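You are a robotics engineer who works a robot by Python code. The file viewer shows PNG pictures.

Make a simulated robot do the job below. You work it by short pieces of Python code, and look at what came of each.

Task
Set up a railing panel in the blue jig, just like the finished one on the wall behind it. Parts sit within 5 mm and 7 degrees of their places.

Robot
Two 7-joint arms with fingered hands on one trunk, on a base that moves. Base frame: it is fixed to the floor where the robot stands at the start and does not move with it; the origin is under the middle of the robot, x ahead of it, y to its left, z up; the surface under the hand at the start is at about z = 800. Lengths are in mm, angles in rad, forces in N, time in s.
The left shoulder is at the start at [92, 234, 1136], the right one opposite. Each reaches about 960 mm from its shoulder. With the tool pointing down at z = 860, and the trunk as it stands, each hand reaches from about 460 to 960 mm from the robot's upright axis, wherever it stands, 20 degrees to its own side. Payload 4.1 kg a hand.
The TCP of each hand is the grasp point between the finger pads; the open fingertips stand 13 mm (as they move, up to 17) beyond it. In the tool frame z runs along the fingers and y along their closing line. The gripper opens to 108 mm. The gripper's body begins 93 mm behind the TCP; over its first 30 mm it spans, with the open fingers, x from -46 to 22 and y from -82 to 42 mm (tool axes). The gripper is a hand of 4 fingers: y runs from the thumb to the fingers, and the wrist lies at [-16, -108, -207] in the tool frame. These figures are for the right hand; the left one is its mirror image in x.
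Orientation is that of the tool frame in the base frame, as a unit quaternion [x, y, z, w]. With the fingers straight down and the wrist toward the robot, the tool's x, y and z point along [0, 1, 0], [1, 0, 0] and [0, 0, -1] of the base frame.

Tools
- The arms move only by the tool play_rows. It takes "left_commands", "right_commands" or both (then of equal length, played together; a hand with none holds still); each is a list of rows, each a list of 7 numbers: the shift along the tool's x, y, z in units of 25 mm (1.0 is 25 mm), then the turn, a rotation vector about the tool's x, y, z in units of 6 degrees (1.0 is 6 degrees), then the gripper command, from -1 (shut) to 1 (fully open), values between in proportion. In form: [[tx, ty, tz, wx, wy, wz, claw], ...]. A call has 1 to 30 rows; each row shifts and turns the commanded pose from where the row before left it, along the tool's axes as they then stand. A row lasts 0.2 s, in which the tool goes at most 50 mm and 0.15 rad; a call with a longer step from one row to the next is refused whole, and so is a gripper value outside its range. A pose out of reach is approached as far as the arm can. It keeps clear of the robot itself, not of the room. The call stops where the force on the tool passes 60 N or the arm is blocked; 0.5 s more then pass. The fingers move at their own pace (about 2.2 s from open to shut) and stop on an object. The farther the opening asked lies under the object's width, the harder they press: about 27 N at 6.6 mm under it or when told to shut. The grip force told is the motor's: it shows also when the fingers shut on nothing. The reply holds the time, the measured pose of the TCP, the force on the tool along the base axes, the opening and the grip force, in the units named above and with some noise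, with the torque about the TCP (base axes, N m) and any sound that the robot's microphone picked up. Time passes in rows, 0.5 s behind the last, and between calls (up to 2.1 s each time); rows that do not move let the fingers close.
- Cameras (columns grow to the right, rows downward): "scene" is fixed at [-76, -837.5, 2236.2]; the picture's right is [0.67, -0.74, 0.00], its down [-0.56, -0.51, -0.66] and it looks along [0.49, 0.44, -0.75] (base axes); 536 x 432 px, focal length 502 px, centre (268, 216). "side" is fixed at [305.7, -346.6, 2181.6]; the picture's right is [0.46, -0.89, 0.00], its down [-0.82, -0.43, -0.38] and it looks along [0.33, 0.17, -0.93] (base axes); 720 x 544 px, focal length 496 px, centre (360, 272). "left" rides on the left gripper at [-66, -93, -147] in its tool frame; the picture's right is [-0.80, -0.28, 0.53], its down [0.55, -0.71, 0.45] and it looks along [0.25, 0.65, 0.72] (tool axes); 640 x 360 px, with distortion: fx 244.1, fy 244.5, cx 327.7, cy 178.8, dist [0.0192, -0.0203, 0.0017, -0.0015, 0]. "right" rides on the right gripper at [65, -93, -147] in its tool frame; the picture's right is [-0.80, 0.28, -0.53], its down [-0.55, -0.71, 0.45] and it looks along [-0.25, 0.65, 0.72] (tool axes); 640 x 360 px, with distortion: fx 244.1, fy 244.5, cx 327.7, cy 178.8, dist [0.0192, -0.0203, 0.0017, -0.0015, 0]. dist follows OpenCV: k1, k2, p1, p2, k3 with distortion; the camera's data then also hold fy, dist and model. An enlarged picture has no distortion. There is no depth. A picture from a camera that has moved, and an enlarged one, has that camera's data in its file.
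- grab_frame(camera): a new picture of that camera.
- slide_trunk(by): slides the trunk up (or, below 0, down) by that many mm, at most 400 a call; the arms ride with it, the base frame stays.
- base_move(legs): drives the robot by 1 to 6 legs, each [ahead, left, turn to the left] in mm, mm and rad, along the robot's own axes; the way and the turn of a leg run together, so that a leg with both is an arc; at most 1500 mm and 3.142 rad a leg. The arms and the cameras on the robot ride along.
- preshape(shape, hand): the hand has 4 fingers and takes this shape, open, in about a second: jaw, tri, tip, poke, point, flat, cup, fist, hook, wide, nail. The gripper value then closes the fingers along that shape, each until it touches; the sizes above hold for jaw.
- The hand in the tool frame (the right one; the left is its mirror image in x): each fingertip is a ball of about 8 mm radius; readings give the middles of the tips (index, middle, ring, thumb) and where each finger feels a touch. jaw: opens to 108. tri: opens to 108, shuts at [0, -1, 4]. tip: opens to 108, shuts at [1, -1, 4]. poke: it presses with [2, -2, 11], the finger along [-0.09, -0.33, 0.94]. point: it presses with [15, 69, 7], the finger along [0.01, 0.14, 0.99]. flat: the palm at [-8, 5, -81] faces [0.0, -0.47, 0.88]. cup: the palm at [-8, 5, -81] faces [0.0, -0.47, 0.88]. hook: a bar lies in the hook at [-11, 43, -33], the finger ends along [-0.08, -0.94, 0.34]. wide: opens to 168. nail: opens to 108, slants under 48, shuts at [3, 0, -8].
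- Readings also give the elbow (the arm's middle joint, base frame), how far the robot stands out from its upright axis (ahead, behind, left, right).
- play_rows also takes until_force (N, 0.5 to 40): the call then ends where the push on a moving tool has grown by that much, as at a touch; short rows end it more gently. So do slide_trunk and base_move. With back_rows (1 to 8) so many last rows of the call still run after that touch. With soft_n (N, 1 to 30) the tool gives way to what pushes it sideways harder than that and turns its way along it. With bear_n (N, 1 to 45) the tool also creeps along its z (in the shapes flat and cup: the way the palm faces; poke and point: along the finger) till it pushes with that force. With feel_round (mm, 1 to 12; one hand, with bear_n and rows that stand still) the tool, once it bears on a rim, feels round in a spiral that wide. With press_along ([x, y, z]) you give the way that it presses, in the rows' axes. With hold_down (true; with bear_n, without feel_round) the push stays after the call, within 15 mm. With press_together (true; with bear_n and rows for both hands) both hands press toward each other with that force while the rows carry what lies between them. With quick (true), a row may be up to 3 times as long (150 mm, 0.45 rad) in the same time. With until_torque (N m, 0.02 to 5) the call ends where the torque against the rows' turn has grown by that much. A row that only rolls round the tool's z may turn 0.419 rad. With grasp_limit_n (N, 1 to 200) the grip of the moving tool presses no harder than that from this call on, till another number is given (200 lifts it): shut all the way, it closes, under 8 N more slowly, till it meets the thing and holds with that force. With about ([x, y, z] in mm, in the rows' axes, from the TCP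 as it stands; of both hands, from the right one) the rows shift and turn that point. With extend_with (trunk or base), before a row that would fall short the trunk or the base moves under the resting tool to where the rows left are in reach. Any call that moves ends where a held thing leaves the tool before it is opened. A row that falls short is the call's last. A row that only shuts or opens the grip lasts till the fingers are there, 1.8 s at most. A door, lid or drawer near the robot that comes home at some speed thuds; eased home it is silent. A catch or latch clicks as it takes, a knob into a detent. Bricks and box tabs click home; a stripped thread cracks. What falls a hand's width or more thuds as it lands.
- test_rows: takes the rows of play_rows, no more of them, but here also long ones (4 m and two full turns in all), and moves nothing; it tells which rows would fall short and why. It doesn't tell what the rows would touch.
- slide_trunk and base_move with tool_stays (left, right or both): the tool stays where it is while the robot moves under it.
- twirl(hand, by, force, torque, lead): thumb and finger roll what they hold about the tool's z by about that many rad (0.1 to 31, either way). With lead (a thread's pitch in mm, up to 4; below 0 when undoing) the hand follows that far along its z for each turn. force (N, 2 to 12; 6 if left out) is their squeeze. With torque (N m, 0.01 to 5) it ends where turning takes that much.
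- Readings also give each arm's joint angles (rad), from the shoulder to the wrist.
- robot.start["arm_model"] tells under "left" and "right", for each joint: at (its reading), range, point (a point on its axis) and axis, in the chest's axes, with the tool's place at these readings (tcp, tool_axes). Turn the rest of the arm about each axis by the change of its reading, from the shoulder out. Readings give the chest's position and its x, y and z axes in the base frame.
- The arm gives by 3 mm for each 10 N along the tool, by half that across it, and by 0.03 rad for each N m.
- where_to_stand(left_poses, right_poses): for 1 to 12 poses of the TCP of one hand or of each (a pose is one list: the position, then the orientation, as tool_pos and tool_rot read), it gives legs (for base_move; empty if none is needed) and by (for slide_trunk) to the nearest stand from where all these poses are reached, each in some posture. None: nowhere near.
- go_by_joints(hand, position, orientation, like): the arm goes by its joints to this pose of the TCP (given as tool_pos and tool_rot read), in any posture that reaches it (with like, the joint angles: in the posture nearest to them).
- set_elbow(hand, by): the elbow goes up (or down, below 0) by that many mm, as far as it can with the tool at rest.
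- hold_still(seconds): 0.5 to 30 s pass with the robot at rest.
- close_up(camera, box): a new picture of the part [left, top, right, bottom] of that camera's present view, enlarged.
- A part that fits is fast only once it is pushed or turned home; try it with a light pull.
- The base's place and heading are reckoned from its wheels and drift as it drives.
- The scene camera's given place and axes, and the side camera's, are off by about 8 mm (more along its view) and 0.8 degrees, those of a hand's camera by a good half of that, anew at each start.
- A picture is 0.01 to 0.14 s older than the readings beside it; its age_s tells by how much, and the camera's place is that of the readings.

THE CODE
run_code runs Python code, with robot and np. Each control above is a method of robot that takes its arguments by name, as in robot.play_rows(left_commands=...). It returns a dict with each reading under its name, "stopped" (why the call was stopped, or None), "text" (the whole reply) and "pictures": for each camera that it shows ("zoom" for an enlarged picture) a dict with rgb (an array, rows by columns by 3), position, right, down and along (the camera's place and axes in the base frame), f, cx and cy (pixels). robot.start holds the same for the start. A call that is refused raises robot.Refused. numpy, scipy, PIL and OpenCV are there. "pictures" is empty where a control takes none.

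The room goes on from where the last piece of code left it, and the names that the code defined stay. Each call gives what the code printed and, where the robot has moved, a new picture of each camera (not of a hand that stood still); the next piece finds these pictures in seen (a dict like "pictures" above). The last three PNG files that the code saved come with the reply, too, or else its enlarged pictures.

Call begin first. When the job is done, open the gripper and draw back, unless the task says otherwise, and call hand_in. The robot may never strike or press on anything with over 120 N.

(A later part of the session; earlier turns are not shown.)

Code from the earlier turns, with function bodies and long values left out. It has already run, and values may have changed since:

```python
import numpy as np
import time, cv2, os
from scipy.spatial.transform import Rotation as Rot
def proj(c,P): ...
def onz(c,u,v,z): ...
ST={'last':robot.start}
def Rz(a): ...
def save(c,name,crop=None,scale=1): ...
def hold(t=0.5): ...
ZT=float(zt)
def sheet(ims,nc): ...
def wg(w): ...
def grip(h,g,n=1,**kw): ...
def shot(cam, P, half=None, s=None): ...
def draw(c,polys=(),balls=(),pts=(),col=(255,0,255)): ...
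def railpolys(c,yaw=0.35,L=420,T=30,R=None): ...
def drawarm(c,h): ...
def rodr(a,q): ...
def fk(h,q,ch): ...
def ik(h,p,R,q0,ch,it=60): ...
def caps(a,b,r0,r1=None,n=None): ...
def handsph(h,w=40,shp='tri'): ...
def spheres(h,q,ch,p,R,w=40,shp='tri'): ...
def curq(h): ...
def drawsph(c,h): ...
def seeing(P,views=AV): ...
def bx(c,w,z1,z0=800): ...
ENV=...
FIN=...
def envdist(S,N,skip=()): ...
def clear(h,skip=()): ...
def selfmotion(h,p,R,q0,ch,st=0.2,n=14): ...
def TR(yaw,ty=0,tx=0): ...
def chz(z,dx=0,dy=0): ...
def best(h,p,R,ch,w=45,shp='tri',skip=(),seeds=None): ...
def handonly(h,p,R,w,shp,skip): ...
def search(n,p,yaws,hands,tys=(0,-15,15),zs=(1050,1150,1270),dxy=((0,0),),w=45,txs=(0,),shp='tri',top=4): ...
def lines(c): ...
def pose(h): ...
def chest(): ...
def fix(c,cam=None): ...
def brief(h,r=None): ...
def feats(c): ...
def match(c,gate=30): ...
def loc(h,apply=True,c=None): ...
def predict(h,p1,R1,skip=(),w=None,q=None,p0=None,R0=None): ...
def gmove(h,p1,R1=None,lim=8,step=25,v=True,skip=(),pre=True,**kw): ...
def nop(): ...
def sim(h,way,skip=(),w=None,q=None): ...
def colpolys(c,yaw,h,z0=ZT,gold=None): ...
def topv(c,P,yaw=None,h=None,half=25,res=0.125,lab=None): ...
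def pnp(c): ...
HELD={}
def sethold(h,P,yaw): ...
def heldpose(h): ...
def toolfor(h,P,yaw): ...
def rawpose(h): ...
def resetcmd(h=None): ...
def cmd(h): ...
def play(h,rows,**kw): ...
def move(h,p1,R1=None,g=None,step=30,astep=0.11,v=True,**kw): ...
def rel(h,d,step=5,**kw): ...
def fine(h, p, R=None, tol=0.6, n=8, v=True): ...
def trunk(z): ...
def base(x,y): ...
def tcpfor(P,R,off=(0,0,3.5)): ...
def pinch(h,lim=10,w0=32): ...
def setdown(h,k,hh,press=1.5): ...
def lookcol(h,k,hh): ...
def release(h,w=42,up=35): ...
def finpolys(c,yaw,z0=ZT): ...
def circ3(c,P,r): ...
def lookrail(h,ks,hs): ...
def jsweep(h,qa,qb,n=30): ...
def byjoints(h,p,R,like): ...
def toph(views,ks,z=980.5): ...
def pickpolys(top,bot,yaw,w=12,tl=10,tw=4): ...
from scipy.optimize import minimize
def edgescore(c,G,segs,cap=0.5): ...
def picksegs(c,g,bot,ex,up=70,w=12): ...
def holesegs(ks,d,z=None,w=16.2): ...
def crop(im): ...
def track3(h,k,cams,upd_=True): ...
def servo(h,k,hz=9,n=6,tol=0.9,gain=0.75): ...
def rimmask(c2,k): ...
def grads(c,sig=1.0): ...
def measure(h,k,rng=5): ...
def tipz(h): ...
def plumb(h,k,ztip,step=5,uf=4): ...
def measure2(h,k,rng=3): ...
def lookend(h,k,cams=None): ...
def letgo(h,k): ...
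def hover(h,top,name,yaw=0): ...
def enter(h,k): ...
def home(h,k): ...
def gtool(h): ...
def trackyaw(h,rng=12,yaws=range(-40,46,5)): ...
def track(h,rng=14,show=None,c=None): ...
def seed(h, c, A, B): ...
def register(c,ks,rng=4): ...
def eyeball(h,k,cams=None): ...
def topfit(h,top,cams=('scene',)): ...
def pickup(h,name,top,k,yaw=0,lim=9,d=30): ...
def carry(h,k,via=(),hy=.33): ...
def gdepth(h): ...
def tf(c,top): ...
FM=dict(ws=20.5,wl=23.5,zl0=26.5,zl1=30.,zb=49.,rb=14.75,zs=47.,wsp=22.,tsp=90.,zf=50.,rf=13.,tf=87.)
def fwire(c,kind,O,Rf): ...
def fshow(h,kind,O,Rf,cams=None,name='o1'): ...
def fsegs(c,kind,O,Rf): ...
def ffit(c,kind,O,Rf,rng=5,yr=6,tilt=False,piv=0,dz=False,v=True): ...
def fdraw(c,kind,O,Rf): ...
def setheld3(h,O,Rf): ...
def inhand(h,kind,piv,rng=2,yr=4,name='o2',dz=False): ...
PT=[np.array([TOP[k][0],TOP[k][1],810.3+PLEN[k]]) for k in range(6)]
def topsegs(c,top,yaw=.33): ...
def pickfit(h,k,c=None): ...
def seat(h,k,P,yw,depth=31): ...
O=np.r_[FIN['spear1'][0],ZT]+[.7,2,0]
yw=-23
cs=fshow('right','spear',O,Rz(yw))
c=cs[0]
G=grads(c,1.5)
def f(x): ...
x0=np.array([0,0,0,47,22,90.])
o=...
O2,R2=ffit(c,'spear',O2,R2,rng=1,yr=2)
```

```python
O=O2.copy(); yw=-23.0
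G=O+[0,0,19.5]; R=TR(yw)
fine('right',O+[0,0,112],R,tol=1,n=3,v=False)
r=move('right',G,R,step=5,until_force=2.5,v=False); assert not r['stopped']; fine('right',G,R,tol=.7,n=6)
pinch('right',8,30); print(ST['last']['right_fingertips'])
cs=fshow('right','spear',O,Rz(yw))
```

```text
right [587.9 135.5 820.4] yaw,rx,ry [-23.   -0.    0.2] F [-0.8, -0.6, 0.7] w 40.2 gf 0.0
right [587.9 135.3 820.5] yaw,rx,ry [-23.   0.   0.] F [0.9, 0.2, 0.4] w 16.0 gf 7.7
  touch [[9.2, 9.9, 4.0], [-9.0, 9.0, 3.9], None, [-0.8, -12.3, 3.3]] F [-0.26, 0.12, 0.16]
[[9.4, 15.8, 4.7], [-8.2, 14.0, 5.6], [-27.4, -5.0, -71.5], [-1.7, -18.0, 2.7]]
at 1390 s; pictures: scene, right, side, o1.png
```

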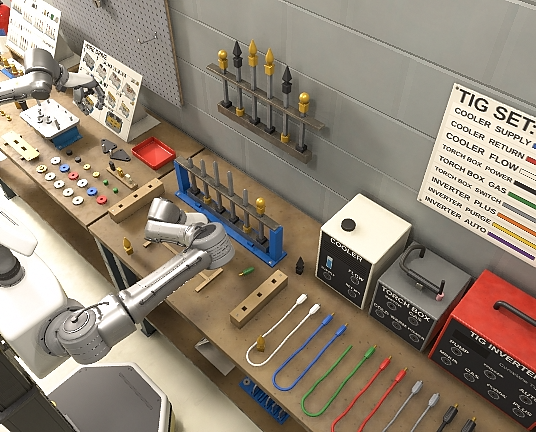

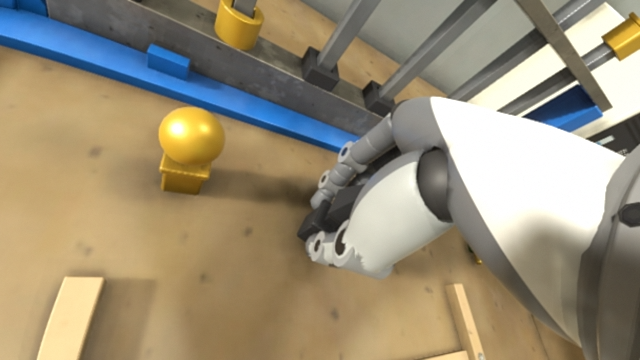

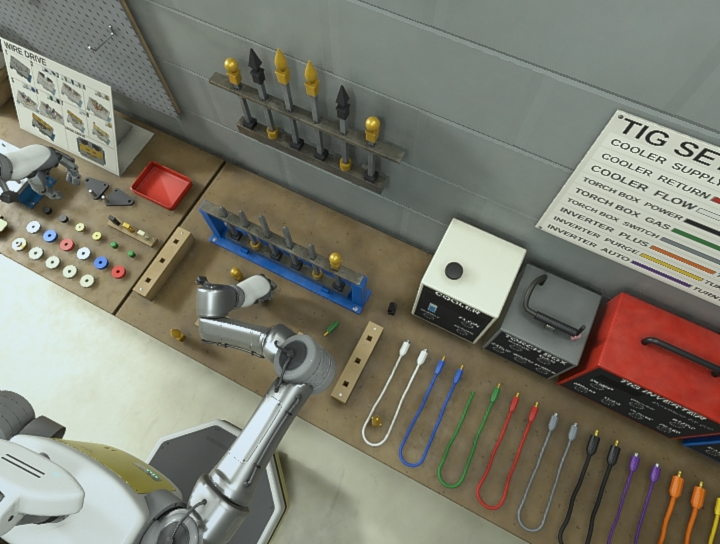

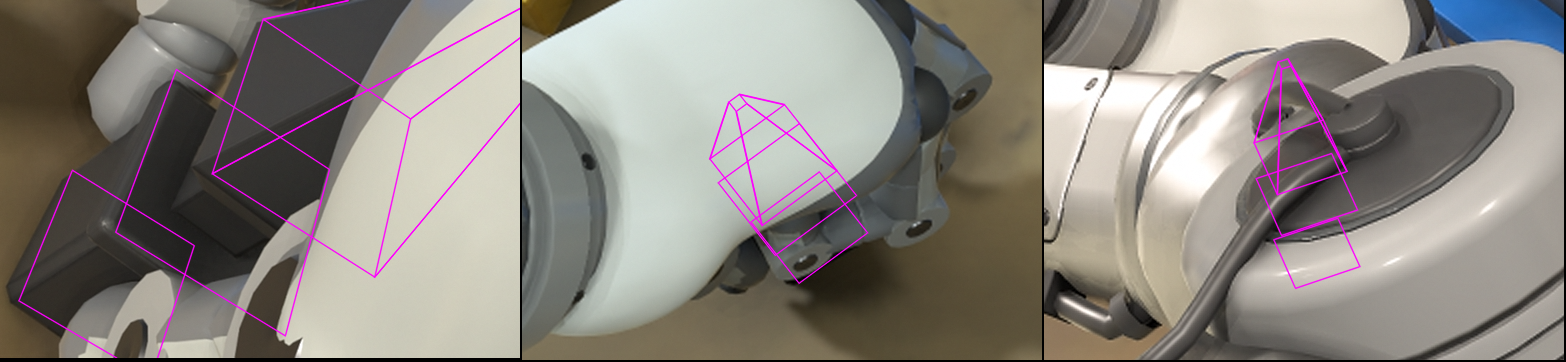

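```python
def inhand(h,kind,piv,rng=2,yr=4,dz=False,s=4.5,zc=25):
    O,Rf=heldpose(h); c=shot(h,O+Rf@[0,0,zc],s=s); O2,R2=ffit(c,kind,O,Rf,rng=rng,yr=yr,tilt=True,piv=piv,dz=dz); setheld3(h,O2,R2)
    print('  in tool',HELD[h][0].round(1)); return c,O2,R2
setheld3('right',O,Rz(yw-6)); del ENV['spear1']
rel('right',[0,0,15],step=3,v=False); ims=[]
for i in range(2):
    r=hold(2); print(r['right_touch'],r['right_mean force'],r['right_width'])
    c,O2,R2=inhand('right','spear',16,yr=10); ims.append(fdraw(c,'spear',O2,R2))
save(sheet(ims,2),'o1')
```

```text
[[9.3, 9.5, 4.0], [-9.4, 9.2, 3.9], None, [-1.0, -12.7, 2.2]] [-0.16, 0.13, -0.43] 16.5
  fit [589.4 138.  817.1] yaw -27.8 lean [0.7 0.3] score 1.10
  in tool [ 1.9 -0.7 19.9]
[[9.2, 10.0, 3.7], [-8.9, 9.1, 4.2], None, [-0.7, -12.0, 3.2]] [-0.03, 0.22, -0.89] 16.5
  fit [586.2 139.6 817.2] yaw -28.7 lean [ 3.1 -0.9] score 1.22
  in tool [ 2.2 -4.2 19.8]
at 1396 s; pictures: scene, right, side, o1.png
```

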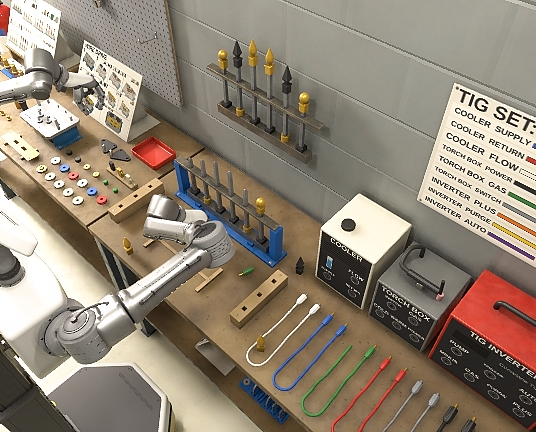

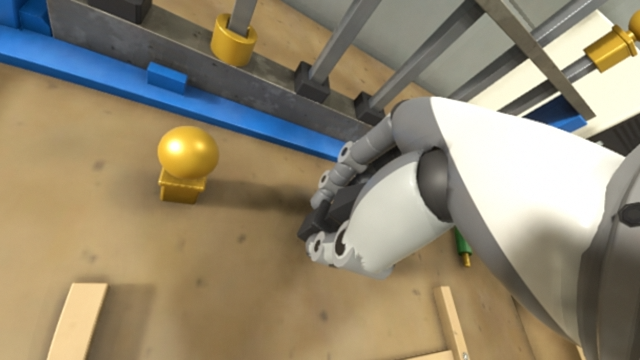

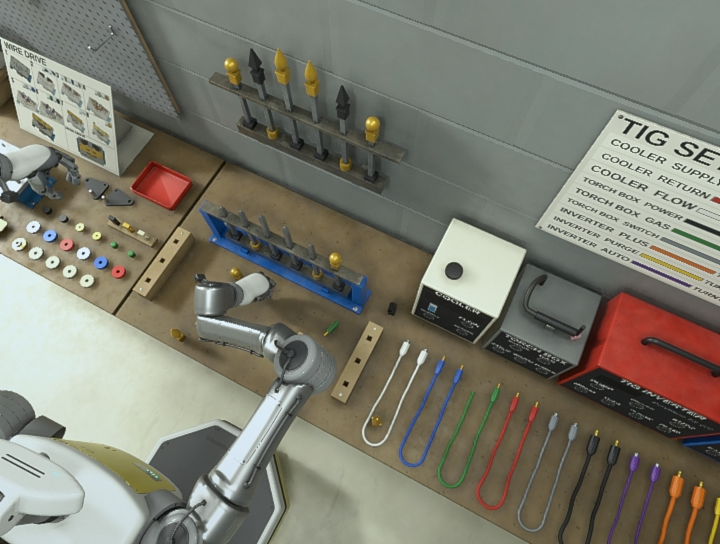

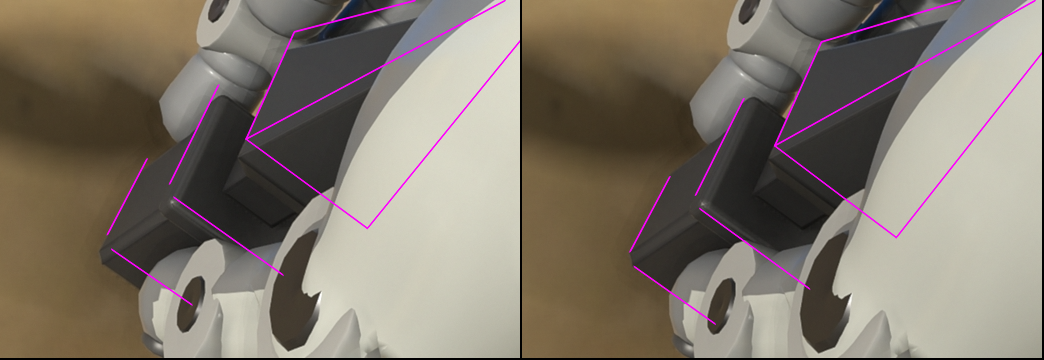

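```python
def bright(c,g=0.5):
    c2=dict(c); c2['rgb']=(255*(c['rgb']/255.)**g).astype(np.uint8); return c2
O,Rf=heldpose('right'); c=shot('right',O+[0,0,24],s=6)
im=np.clip((c['rgb'].astype(np.float32)-15)*2.6,0,255).astype(np.uint8); im=cv2.resize(im,None,fx=2,fy=2,interpolation=cv2.INTER_CUBIC)
for u in range(0,640,50): cv2.putText(im,str(u),(2*u,12),0,.4,(255,0,0),1); cv2.line(im,(2*u,0),(2*u,6),(255,0,0),1)
for v in range(0,360,50): cv2.putText(im,str(v),(8,2*v+4),0,.4,(255,0,0),1); cv2.line(im,(0,2*v),(6,2*v),(255,0,0),1)
save(im,'o1')
```

```text
at 1396 s; pictures: o1.png
```

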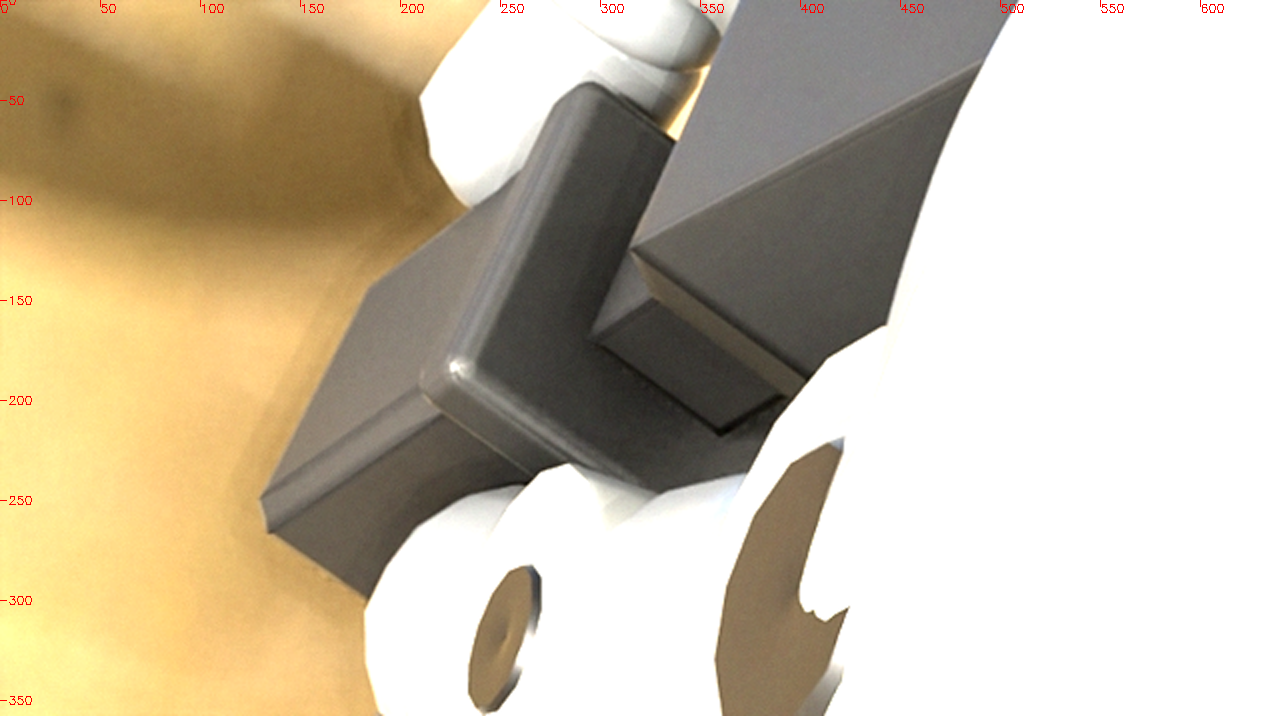

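```python
from scipy.optimize import least_squares
def fpnp(c,O,Rf,pts,lines,piv=16,v=True):
    Pv=O+Rf@[0,0,piv]
    def mk(x):
        R=Rot.from_rotvec(np.radians([x[3],x[4],0])).as_matrix()@Rz(x[2])@Rf; return Pv+[x[0],x[1],x[5]]-R@[0,0,piv],R
    def res(x):
        O2,R2=mk(x); o=[]
        for q,u in pts: o+=list(proj(c,O2+R2@np.array(q,float))-u)
        for a,b,u in lines:
            A,B=proj(c,O2+R2@np.array(a,float)),proj(c,O2+R2@np.array(b,float)); d=(B-A)/np.linalg.norm(B-A); o.append(d[0]*(u[1]-A[1])-d[1]*(u[0]-A[0]))
        return np.r_[o,x[5]*1.5]
    o=least_squares(res,np.zeros(6)); O2,R2=mk(o.x)
    if v: print('  pnp',O2.round(1),'yaw %.1f'%np.degrees(np.arctan2(R2[1,0],R2[0,0])),'lean',np.degrees(R2[:2,2]).round(1),'res',o.fun.round(1))
    return O2,R2
O2,R2=fpnp(c,O,Rf,[((-8.8,10.3,0),(130.5,248.5)),((-10.3,8.8,0),(134,266.5)),((8.8,10.3,0),(183.5,144.5)),((-10.9,10.9,46.1),(316,124))],
 [((-10.3,8,0),(-10.3,-8,0),(184,299)),((-10.9,10,46.1),(-10.9,-10,46.1),(403,189)),((-10,10.9,46.1),(10,10.9,46.1),(369,1)),((-10.9,10.9,46.1),(-1.5,1.5,89.2),(491.5,30))])
setheld3('right',O2,R2); print(HELD['right'][0]); save(crop(draw(bright(c),fwire(c,'spear',O2,R2))),'o1')
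```

```text
pnp [586.8 138.9 816.2] yaw -27.4 lean [0.9 0.3] res [-0.9  1.4  0.3 -0.2  1.1 -1.6 -0.9  0.  -0.9  1.2 -0.2 -0.4 -1.4]
[ 1.786 -3.408 20.801]
at 1396 s; pictures: o1.png
```

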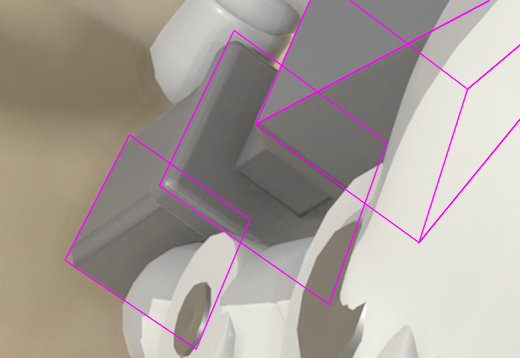

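```python
def over(h,k,zt=1125,up=25,via=()):
    p,R=cmd(h); gmove(h,[p[0],p[1],zt],R,step=15,v=False)
    pt,Rt=toolfor(h,PT[k]+[0,0,up],.33)
    for w_ in via: gmove(h,[*w_,zt],Rt,step=15,v=False)
    gmove(h,[650,pt[1],max(zt,pt[2])],Rt,step=15,v=False); gmove(h,[pt[0],pt[1],max(zt,pt[2])],Rt,step=10,v=False); gmove(h,pt,Rt,step=10); r=hold(1); print(r[h+'_touch'],r[h+'_mean force'])
over('right',4)
P4,y4,im=pickfit('right',4); O,Rf=heldpose('right'); c=shot('right',O+[0,0,24],s=6)
save(sheet([im,crop(draw(bright(c),fwire(c,'spear',O,Rf)))],2),'o1')
```

```text
right [ 718.3   13.1 1107.3] yaw,rx,ry [ 4.7  0.4 -0.7] F [0.8, -0.3, 0.3] w 16.4 gf 8.5
   clear (36.0, 'hand', 'p4') q [ 1.79  0.87 -1.46  1.61  1.32 -1.19  1.14]
[[9.4, 9.5, 4.7], [-8.8, 8.7, 3.8], None, [-1.5, -12.5, 3.4]] [0.09, -0.12, -0.53]
  picket 4 [ 713.1   13.4 1060.3] off [-1.6 -0.6] yaw 0.5 score 3.00
at 1412 s; pictures: scene, right, side, o1.png
```

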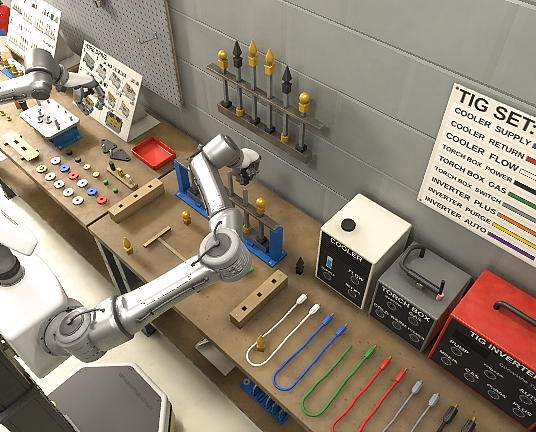

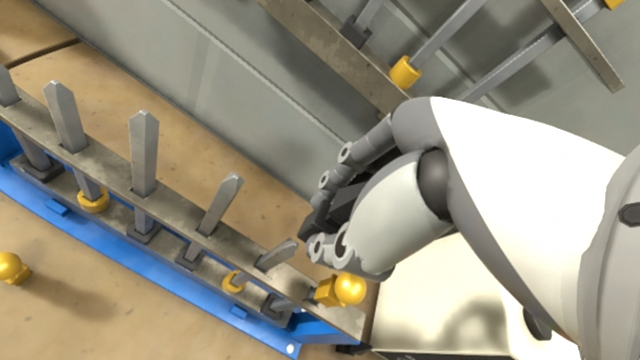

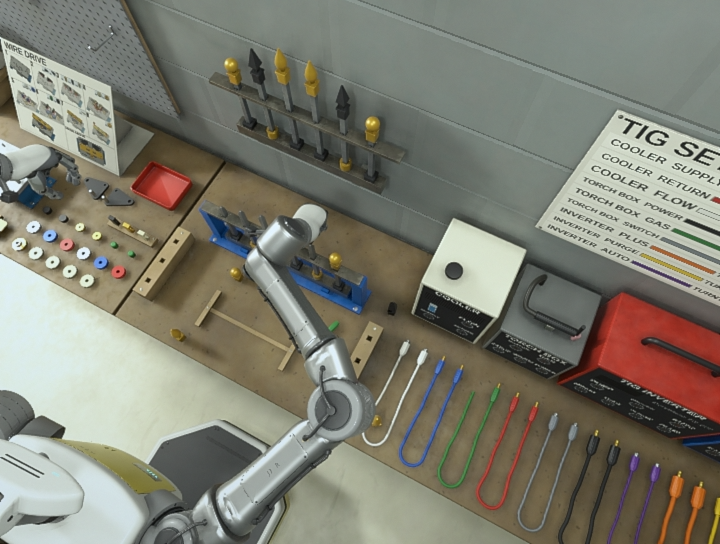

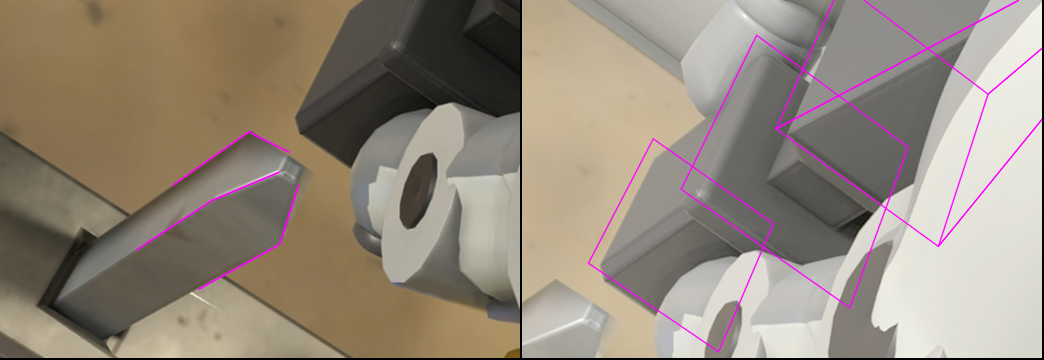

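```python
q=O+Rf@[-10.9,10.9,46.1]; d1=onz(c,325,135,q[2])-q; q=O+Rf@[-8.8,10.3,0]; d2=onz(c,140,262,q[2])-q; print(d1,d2)
setheld3('right',O+d2,Rf)
d=seat('right',4,P4,.4)
O,Rf=heldpose('right'); cs=fshow('right','spear',O,Rf)
```

```text
[ 0.186 -1.428  0.   ] [-0.312 -1.576  0.   ]
  above [-0.7 -0.5  2.6]
right [ 714.9   12.3 1055.9] yaw,rx,ry [ 4.7  0.8 -0.4] F [0.5, 0.3, 0.8] w 17.4 gf 8.0 STOP stopped in row 25 (right hand): the force on the tool changed by as much as was asked; the commanded pose now 
  base - top [ -1.9  -0.9 -25.2] dF [0.12 0.21 1.21] [[9.4, 10.4, 4.2], [-8.8, 8.3, 4.6], None, [-0.9, -10.7, 3.2]]
at 1422 s; pictures: scene, right, side, o1.png
```

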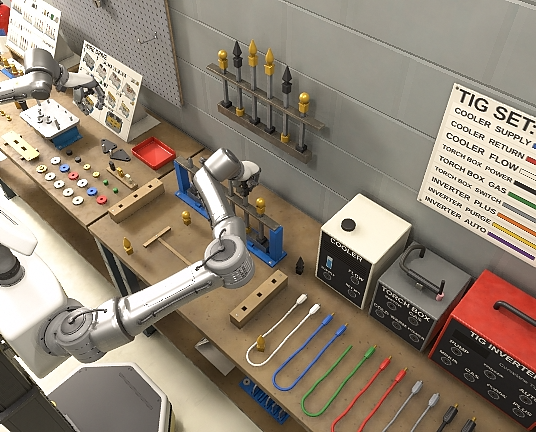

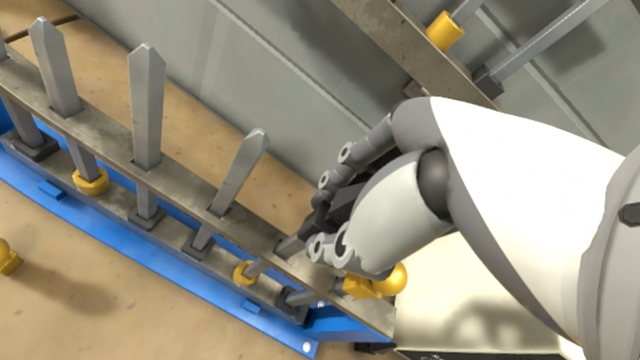

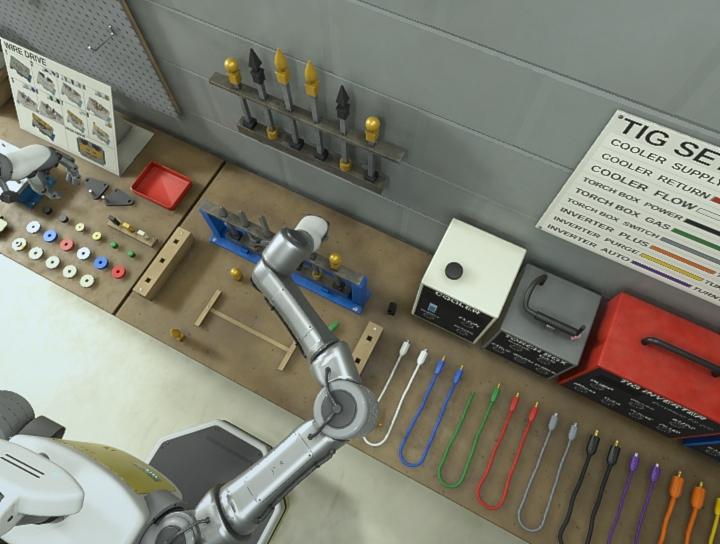

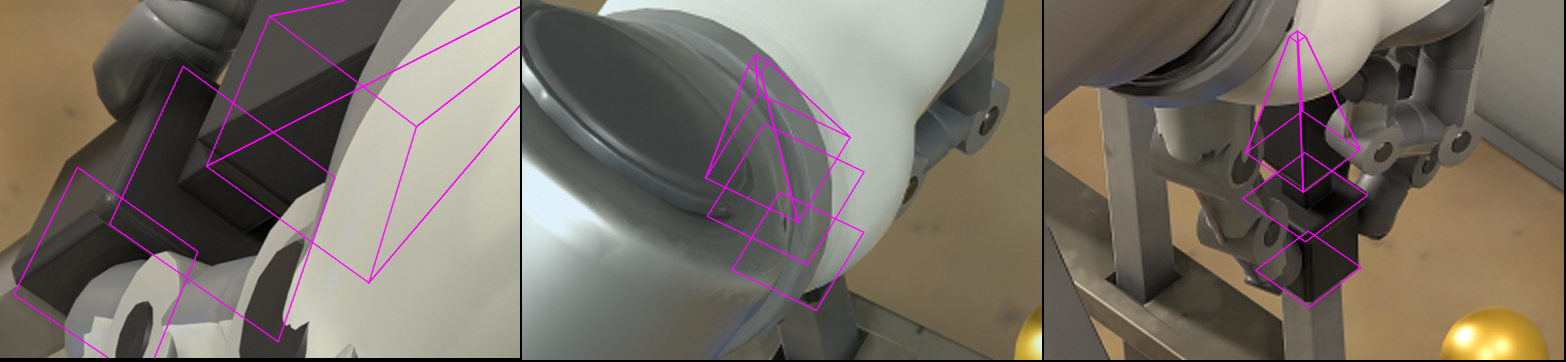

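```python
release('right',42,100); ENV['p4']=bx(PT[4],25,1124)
O=PT[4]-[0,0,26]; c=shot('right',O+[0,0,35],s=5); O2,R2=ffit(c,'spear',O,Rz(.33),rng=3,yr=4,tilt=True,piv=20); save(fdraw(bright(c),'spear',O2,R2),'o1')
O=np.r_[FIN['spear2'][0],ZT]
for yw in (9,4,-1):
  for ty,tx in ((0,0),(-5,0),(-8,0),(-5,-8),(-5,8)):
    R=TR(yw,ty,tx); up=-R[:,2]
    print(yw,ty,tx,sim('right',[([690,-150,1160],TR(0)),(O+[-20,10,300],R),(O+[0,0,125],R),(O+[0,0,19.5],R)],skip=('spear2','table'),w=40)[0][2:],up.round(2))
```

```text
fit [ 715.    13.2 1034.3] yaw -0.2 lean [-0.3 -0.2] score 2.90
9 0 0 [((9.8, 'hand', 'cooler'), True), ((9.8, 'hand', 'cooler'), True)] [-0. -0.  1.]
9 -5 0 [((17.9, 'hand', 'cooler'), True), ((13.7, 'hand', 'rackR'), True)] [-0.01  0.09  1.  ]
9 -8 0 [((22.9, 'hand', 'cooler'), True), ((13.2, 'hand', 'rackR'), True)] [-0.02  0.14  0.99]
9 -5 -8 [((20.4, 'hand', 'cooler'), True), ((5.3, 'hand', 'rackR'), True)] [-0.15  0.06  0.99]
9 -5 8 [((18.0, 'hand', 'cooler'), True), ((18.0, 'hand', 'cooler'), True)] [0.12 0.11 0.99]
4 0 0 [((9.1, 'hand', 'cooler'), True), ((9.1, 'hand', 'cooler'), True)] [-0. -0.  1.]
4 -5 0 [((17.0, 'hand', 'cooler'), True), ((13.8, 'hand', 'rackR'), True)] [-0.01  0.09  1.  ]
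4 -8 0 [((21.9, 'hand', 'cooler'), True), ((13.4, 'hand', 'rackR'), True)] [-0.01  0.14  0.99]
4 -5 -8 [((21.1, 'hand', 'cooler'), True), ((5.2, 'hand', 'rackR'), True)] [-0.14  0.08  0.99]
4 -5 8 [((16.7, 'hand', 'cooler'), True), ((16.7, 'hand', 'cooler'), True)] [0.13 0.1  0.99]
-1 0 0 [((8.8, 'hand', 'cooler'), True), ((8.8, 'hand', 'cooler'), True)] [-0. -0.  1.]
-1 -5 0 [((16.4, 'hand', 'cooler'), True), ((14.0, 'hand', 'rackR'), True)] [0.   0.09 1.  ]
-1 -8 0 [((21.2, 'hand', 'cooler'), True), ((13.9, 'hand', 'rackR'), True)] [0.   0.14 0.99]
-1 -5 -8 [((20.9, 'hand', 'cooler'), True), ((5.4, 'hand', 'rackR'), True)] [-0.14  0.09  0.99]
-1 -5 8 [((14.5, 'hand', 'cooler'), True), ((14.5, 'hand', 'cooler'), True)] [0.14 0.08 0.99]
at 1429 s; pictures: scene, right, side, o1.png
```

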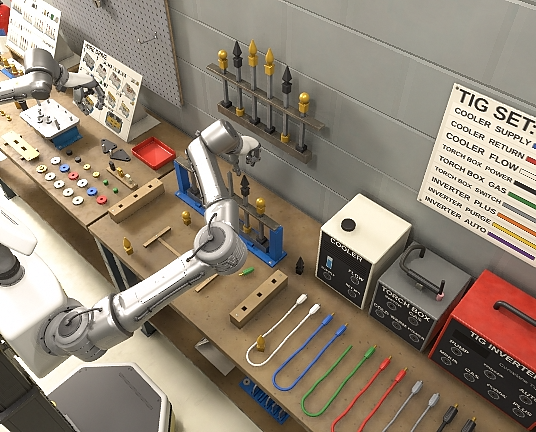

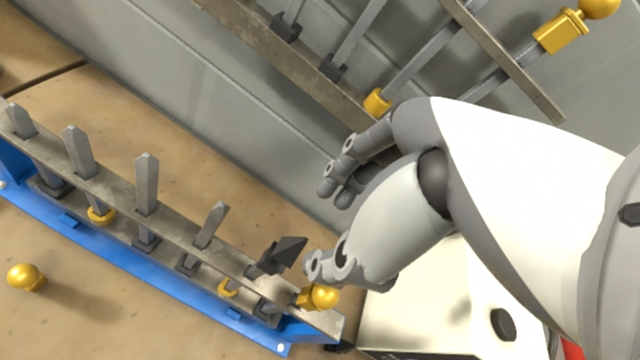

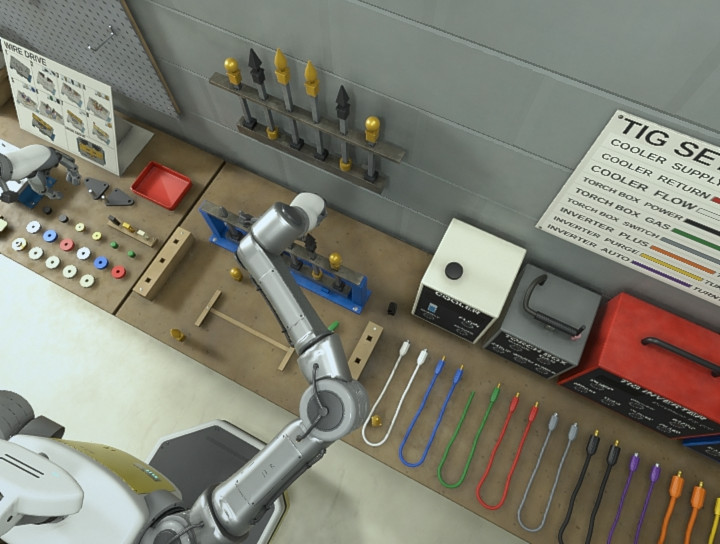

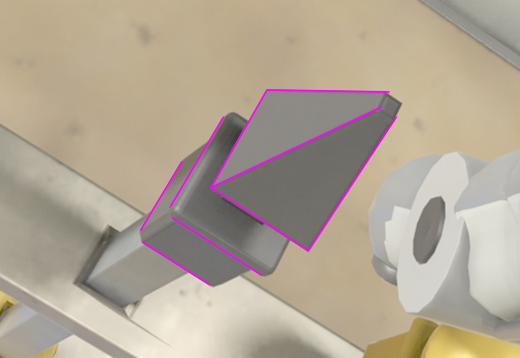

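```python
R=TR(9,-5); grip('right',wg(40))
gmove('right',[680,-40,1165],TR(0),step=15,v=False); gmove('right',[690,-170,1160],TR(0),step=20,v=False); gmove('right',O+[-20,10,300],R,step=15); hold(.5)
def boxpoly(b):
    x0,x1,y0,y1,z0,z1=b; A=np.array([[x0,y0,z1],[x1,y0,z1],[x1,y1,z1],[x0,y1,z1]],float); B=A.copy(); B[:,2]=z0
    return [A,B]+[np.array([a,b_]) for a,b_ in zip(A,B)]
ims=[]
for cam in ('scene','side'):
    c=shot(cam,[735,-240,900],s=4); ims.append(draw(c,boxpoly(ENV['cooler'])+boxpoly(ENV['rackR'])+boxpoly(ENV['postR'])+fwire(c,'spear',O,Rz(9))))
save(sheet(ims,2),'o2')
c=shot('right',O+[0,0,35],s=6); O2,R2=ffit(c,'spear',O,Rz(9),rng=4,yr=6); save(fdraw(bright(c),'spear',O2,R2),'o1')
```

```text
right [ 709.1 -210.9 1100.2] yaw,rx,ry [ 8.9 -4.8 -0. ] F [-0.7, 0.3, 0.5] w 40.9 gf 0.1
   clear (67.1, 'hand', 'cooler') q [ 1.69  1.24 -1.46  1.65  1.42 -1.08  0.68]
  fit [ 728.5 -222.5  800.6] yaw 10.9 lean [0. 0.] score 2.50
at 1437 s; pictures: scene, right, side, o2.png, o1.png
```

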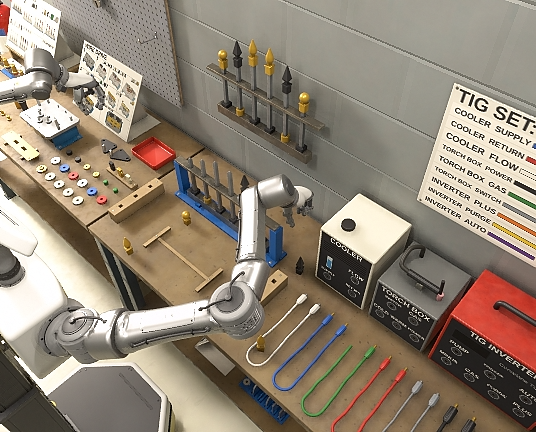

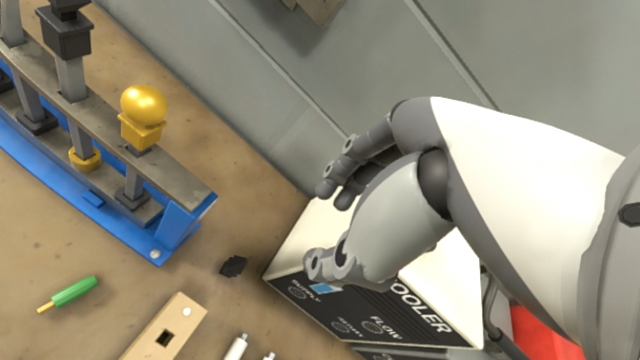

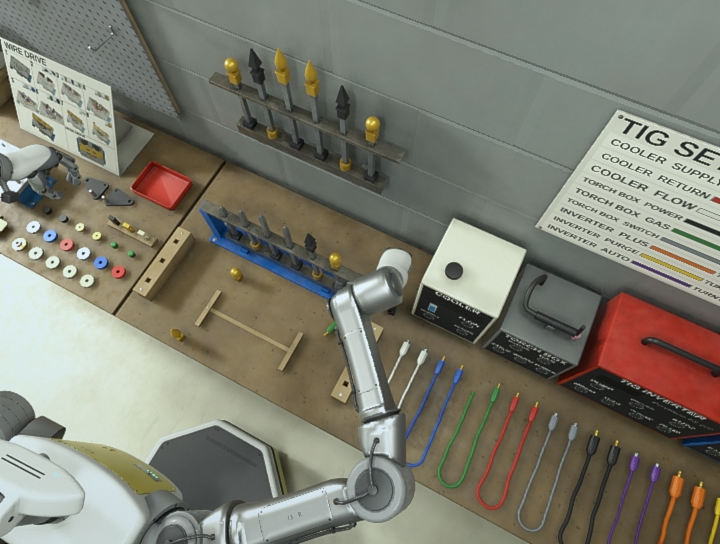

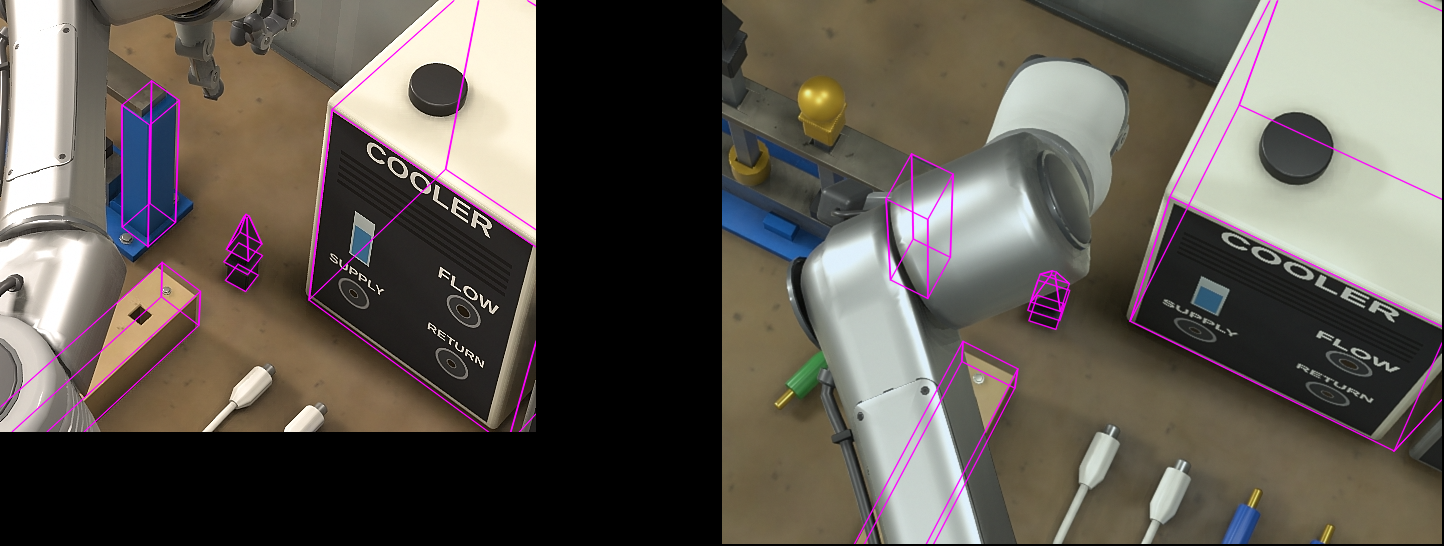

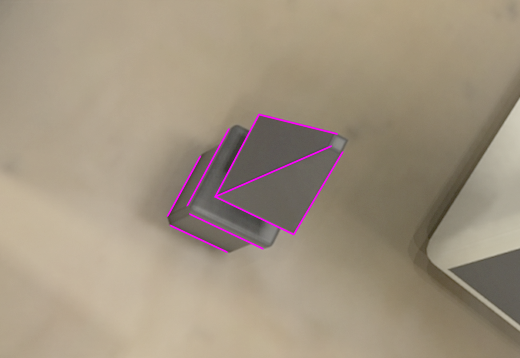

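```python
ENV['cooler']=(750,945,-487,-275,800,1060)
O=O2.copy(); yw=10.9; R=TR(yw,-7)
gmove('right',O+[0,4,270],R,step=10,v=False)
gmove('right',O+[0,0,118],R,step=6,skip=('spear2',),until_force=4); hold(.5)
c=shot('right',O+[0,0,35],s=6); O2,R2=ffit(c,'spear',O,Rz(yw),rng=3,yr=4); save(fdraw(bright(c),'spear',O2,R2),'o1')
print(sim('right',[(O2+[0,0,19.5],R)],skip=('spear2','table'),w=38))
```

```text
right [ 729.1 -223.   919.4] yaw,rx,ry [10.9 -7.   0. ] F [-0.3, 0.2, -0.7] w 40.9 gf 0.0
   clear (16.0, 'hand', 'cooler') q [ 1.4   1.16 -1.54  1.63  1.1  -0.83  0.81]
  fit [ 729.8 -221.5  800.6] yaw 11.2 lean [0. 0.] score 2.08
([((14.3, 'hand', 'rackR'), True)], array([ 1.25 ,  1.059, -1.569,  1.527,  0.935, -0.708,  0.894]))
at 1448 s; pictures: scene, right, side, o1.png
```

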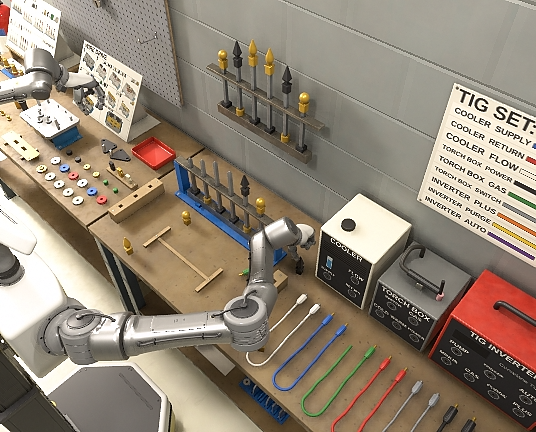

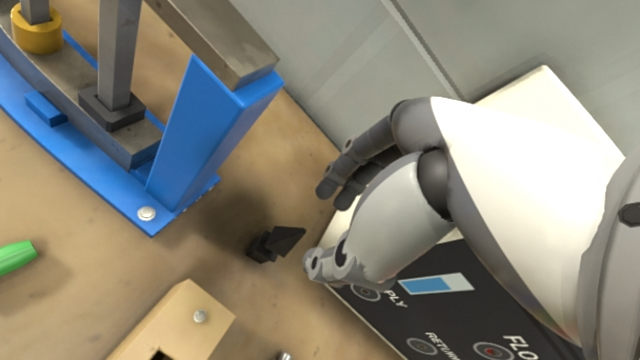

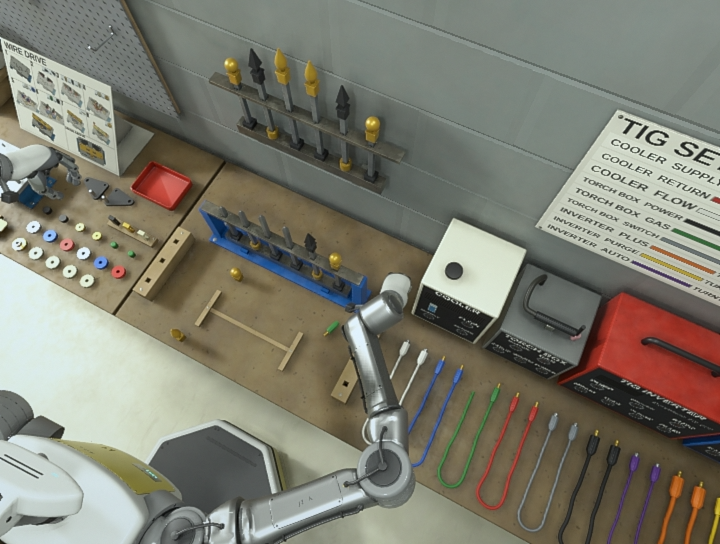

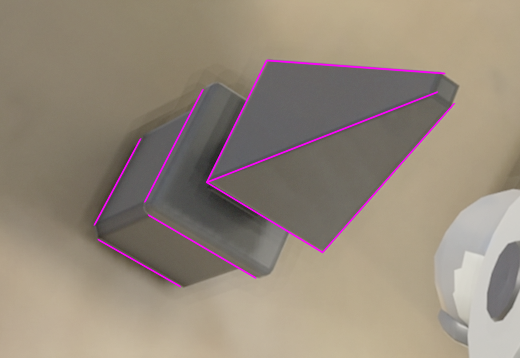

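```python
O=O2.copy(); yw=11.2; R=TR(yw,-7)
G=O+[0,0,15.5]-R@[0,0,4.]
fine('right',G+[0,0,95],R,tol=1,n=3,v=False)
r=move('right',G,R,step=5,until_force=2.5,v=False); assert not r['stopped']; fine('right',G,R,tol=.7,n=6)
pinch('right',8,30); print(ST['last']['right_fingertips'])
setheld3('right',O,Rz(yw)); del ENV['spear2']
r=rel('right',[0,0,15],step=3,v=False); r=hold(2); print(r['right_touch'],r['right_mean force'],r['right_width'])
def bigpic(h,zc=24,gain=2.6,off=15):
    O,Rf=heldpose(h); c=shot(h,O+Rf@[0,0,zc],s=6)
    im=np.clip((c['rgb'].astype(np.float32)-off)*gain,0,255).astype(np.uint8); im=cv2.resize(im,None,fx=2,fy=2,interpolation=cv2.INTER_CUBIC)
    save(im,'o1'); return c
c=bigpic('right')
```

```text
right [ 729.  -220.8  822.1] yaw,rx,ry [10.9 -7.   0.2] F [0.6, 0.3, 0.4] w 40.9 gf 0.0
right [ 729.1 -220.8  822. ] yaw,rx,ry [10.9 -6.9  0.1] F [0.3, 0.6, -0.6] w 17.2 gf 7.6
  touch [[6.7, 11.0, 4.9], [-8.4, 11.0, 4.1], None, [-0.5, -9.9, 2.6]] F [0.23, 0.13, -0.43]
[[9.8, 16.3, 4.4], [-8.5, 17.1, 4.7], [-27.1, -5.0, -70.9], [0.1, -15.7, 3.1]]
[[5.8, 11.4, 3.5], [-9.7, 9.9, 1.9], None, [-1.0, -10.2, 2.2]] [-0.09, 0.03, -0.57] 16.8
at 1463 s; pictures: scene, right, side, o1.png
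```

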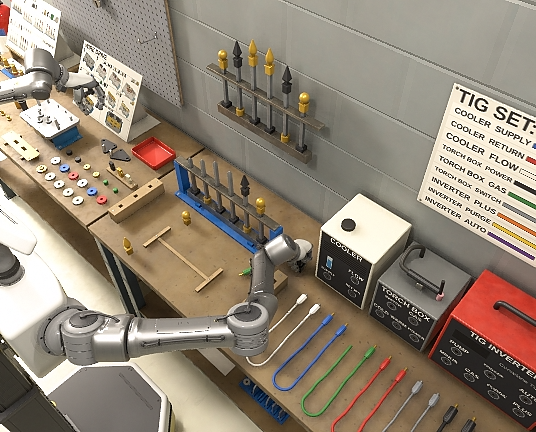

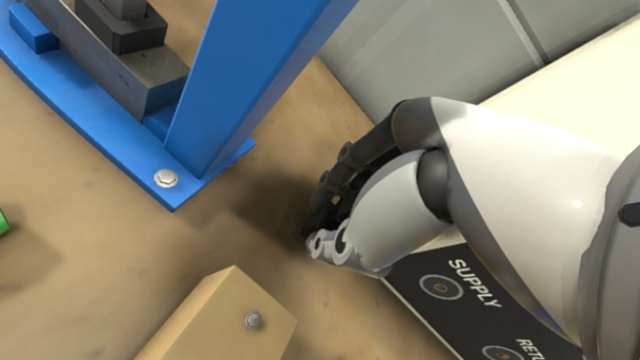

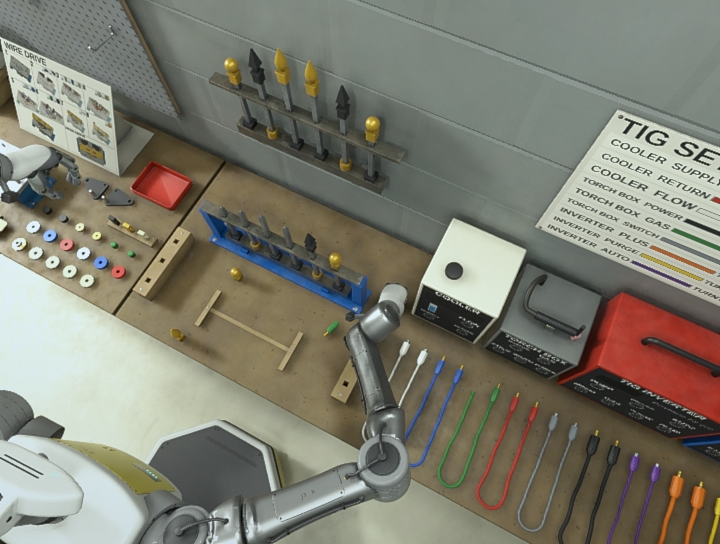

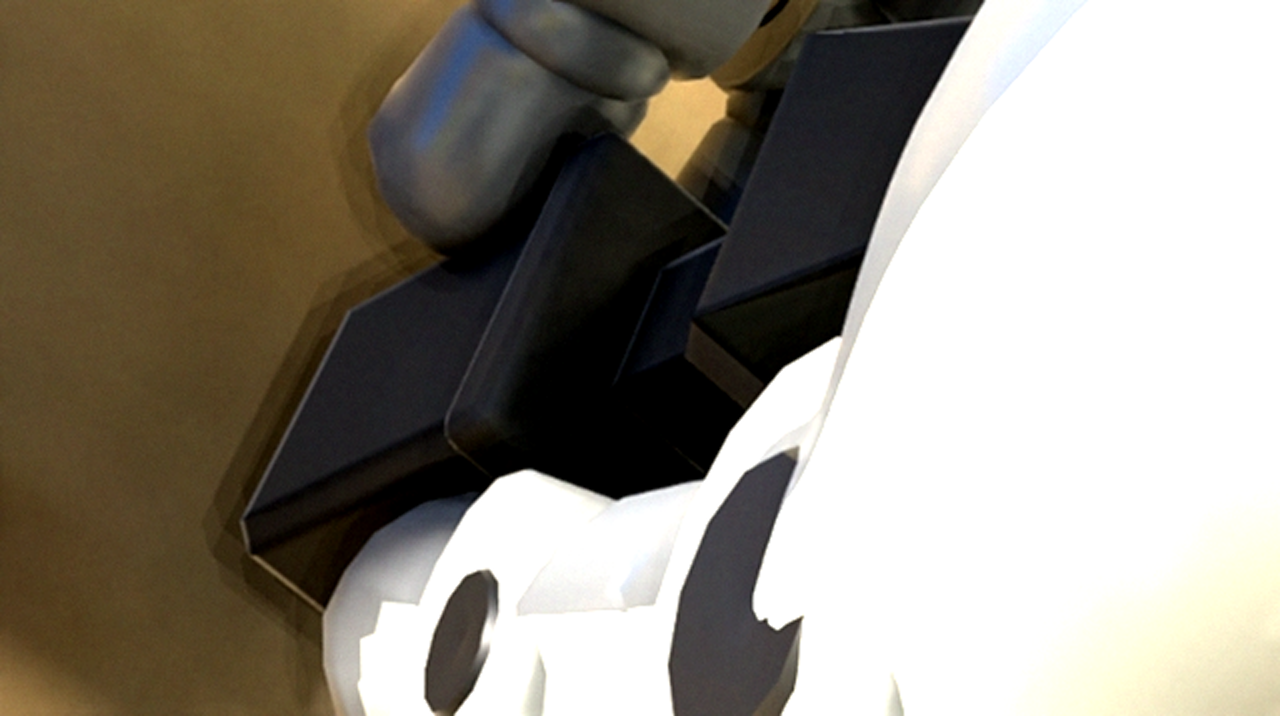

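```python
pt,Rt=toolfor('right',PT[1]+[0,0,25],.33); p,R=cmd('right')
print(sim('right',[([p[0],p[1]+4,1100],R),([660,-190,1165],Rt),([640,223,1165],Rt),(pt+[0,0,30],Rt),(pt,Rt),(pt-[0,0,52],Rt)],skip=('table','p1')))
gmove('right',[p[0],p[1]+4,1100],R,step=8,v=False,skip=('table',),until_force=5)
gmove('right',[660,-190,1165],Rt,step=15,v=False); gmove('right',[640,223,1165],Rt,step=20,v=False)
gmove('right',pt+[0,0,30],Rt,step=10,v=False); gmove('right',pt,Rt,step=8); r=hold(1); print(r['right_touch'],r['right_mean force'])
P1,y1,im=pickfit('right',1); save(im,'o2')
c=bigpic('right',gain=2.2)
```

```text
([((19.2, 'hand', 'cooler'), True), ((64.6, 'hand', 'cooler'), True), ((42.1, 'hand', 'p4'), True), ((59.0, 'hand', 'p2'), True), ((47.5, 'hand', 'p2'), True), ((31.9, 'hand', 'p2'), True)], array([ 1.865,  0.288, -1.542,  1.167,  1.283, -1.33 ,  1.294]))
right [ 712.2  225.6 1106.9] yaw,rx,ry [-0.1 -7.1 -0.1] F [-0.4, 0.6, -1.1] w 17.8 gf 5.6
   clear (34.4, 'hand', 'p1') q [ 1.94  0.3  -1.49  1.12  1.33 -1.39  1.23]
[[5.3, 10.9, 2.6], [-8.4, 9.9, 3.5], None, [-0.6, -10.2, 2.7]] [-0.05, 0.01, -0.55]
  picket 1 [ 712.6  225.6 1060.3] off [-0.9  1.6] yaw 1.3 score 2.50
at 1497 s; pictures: scene, right, side, o2.png, o1.png
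```

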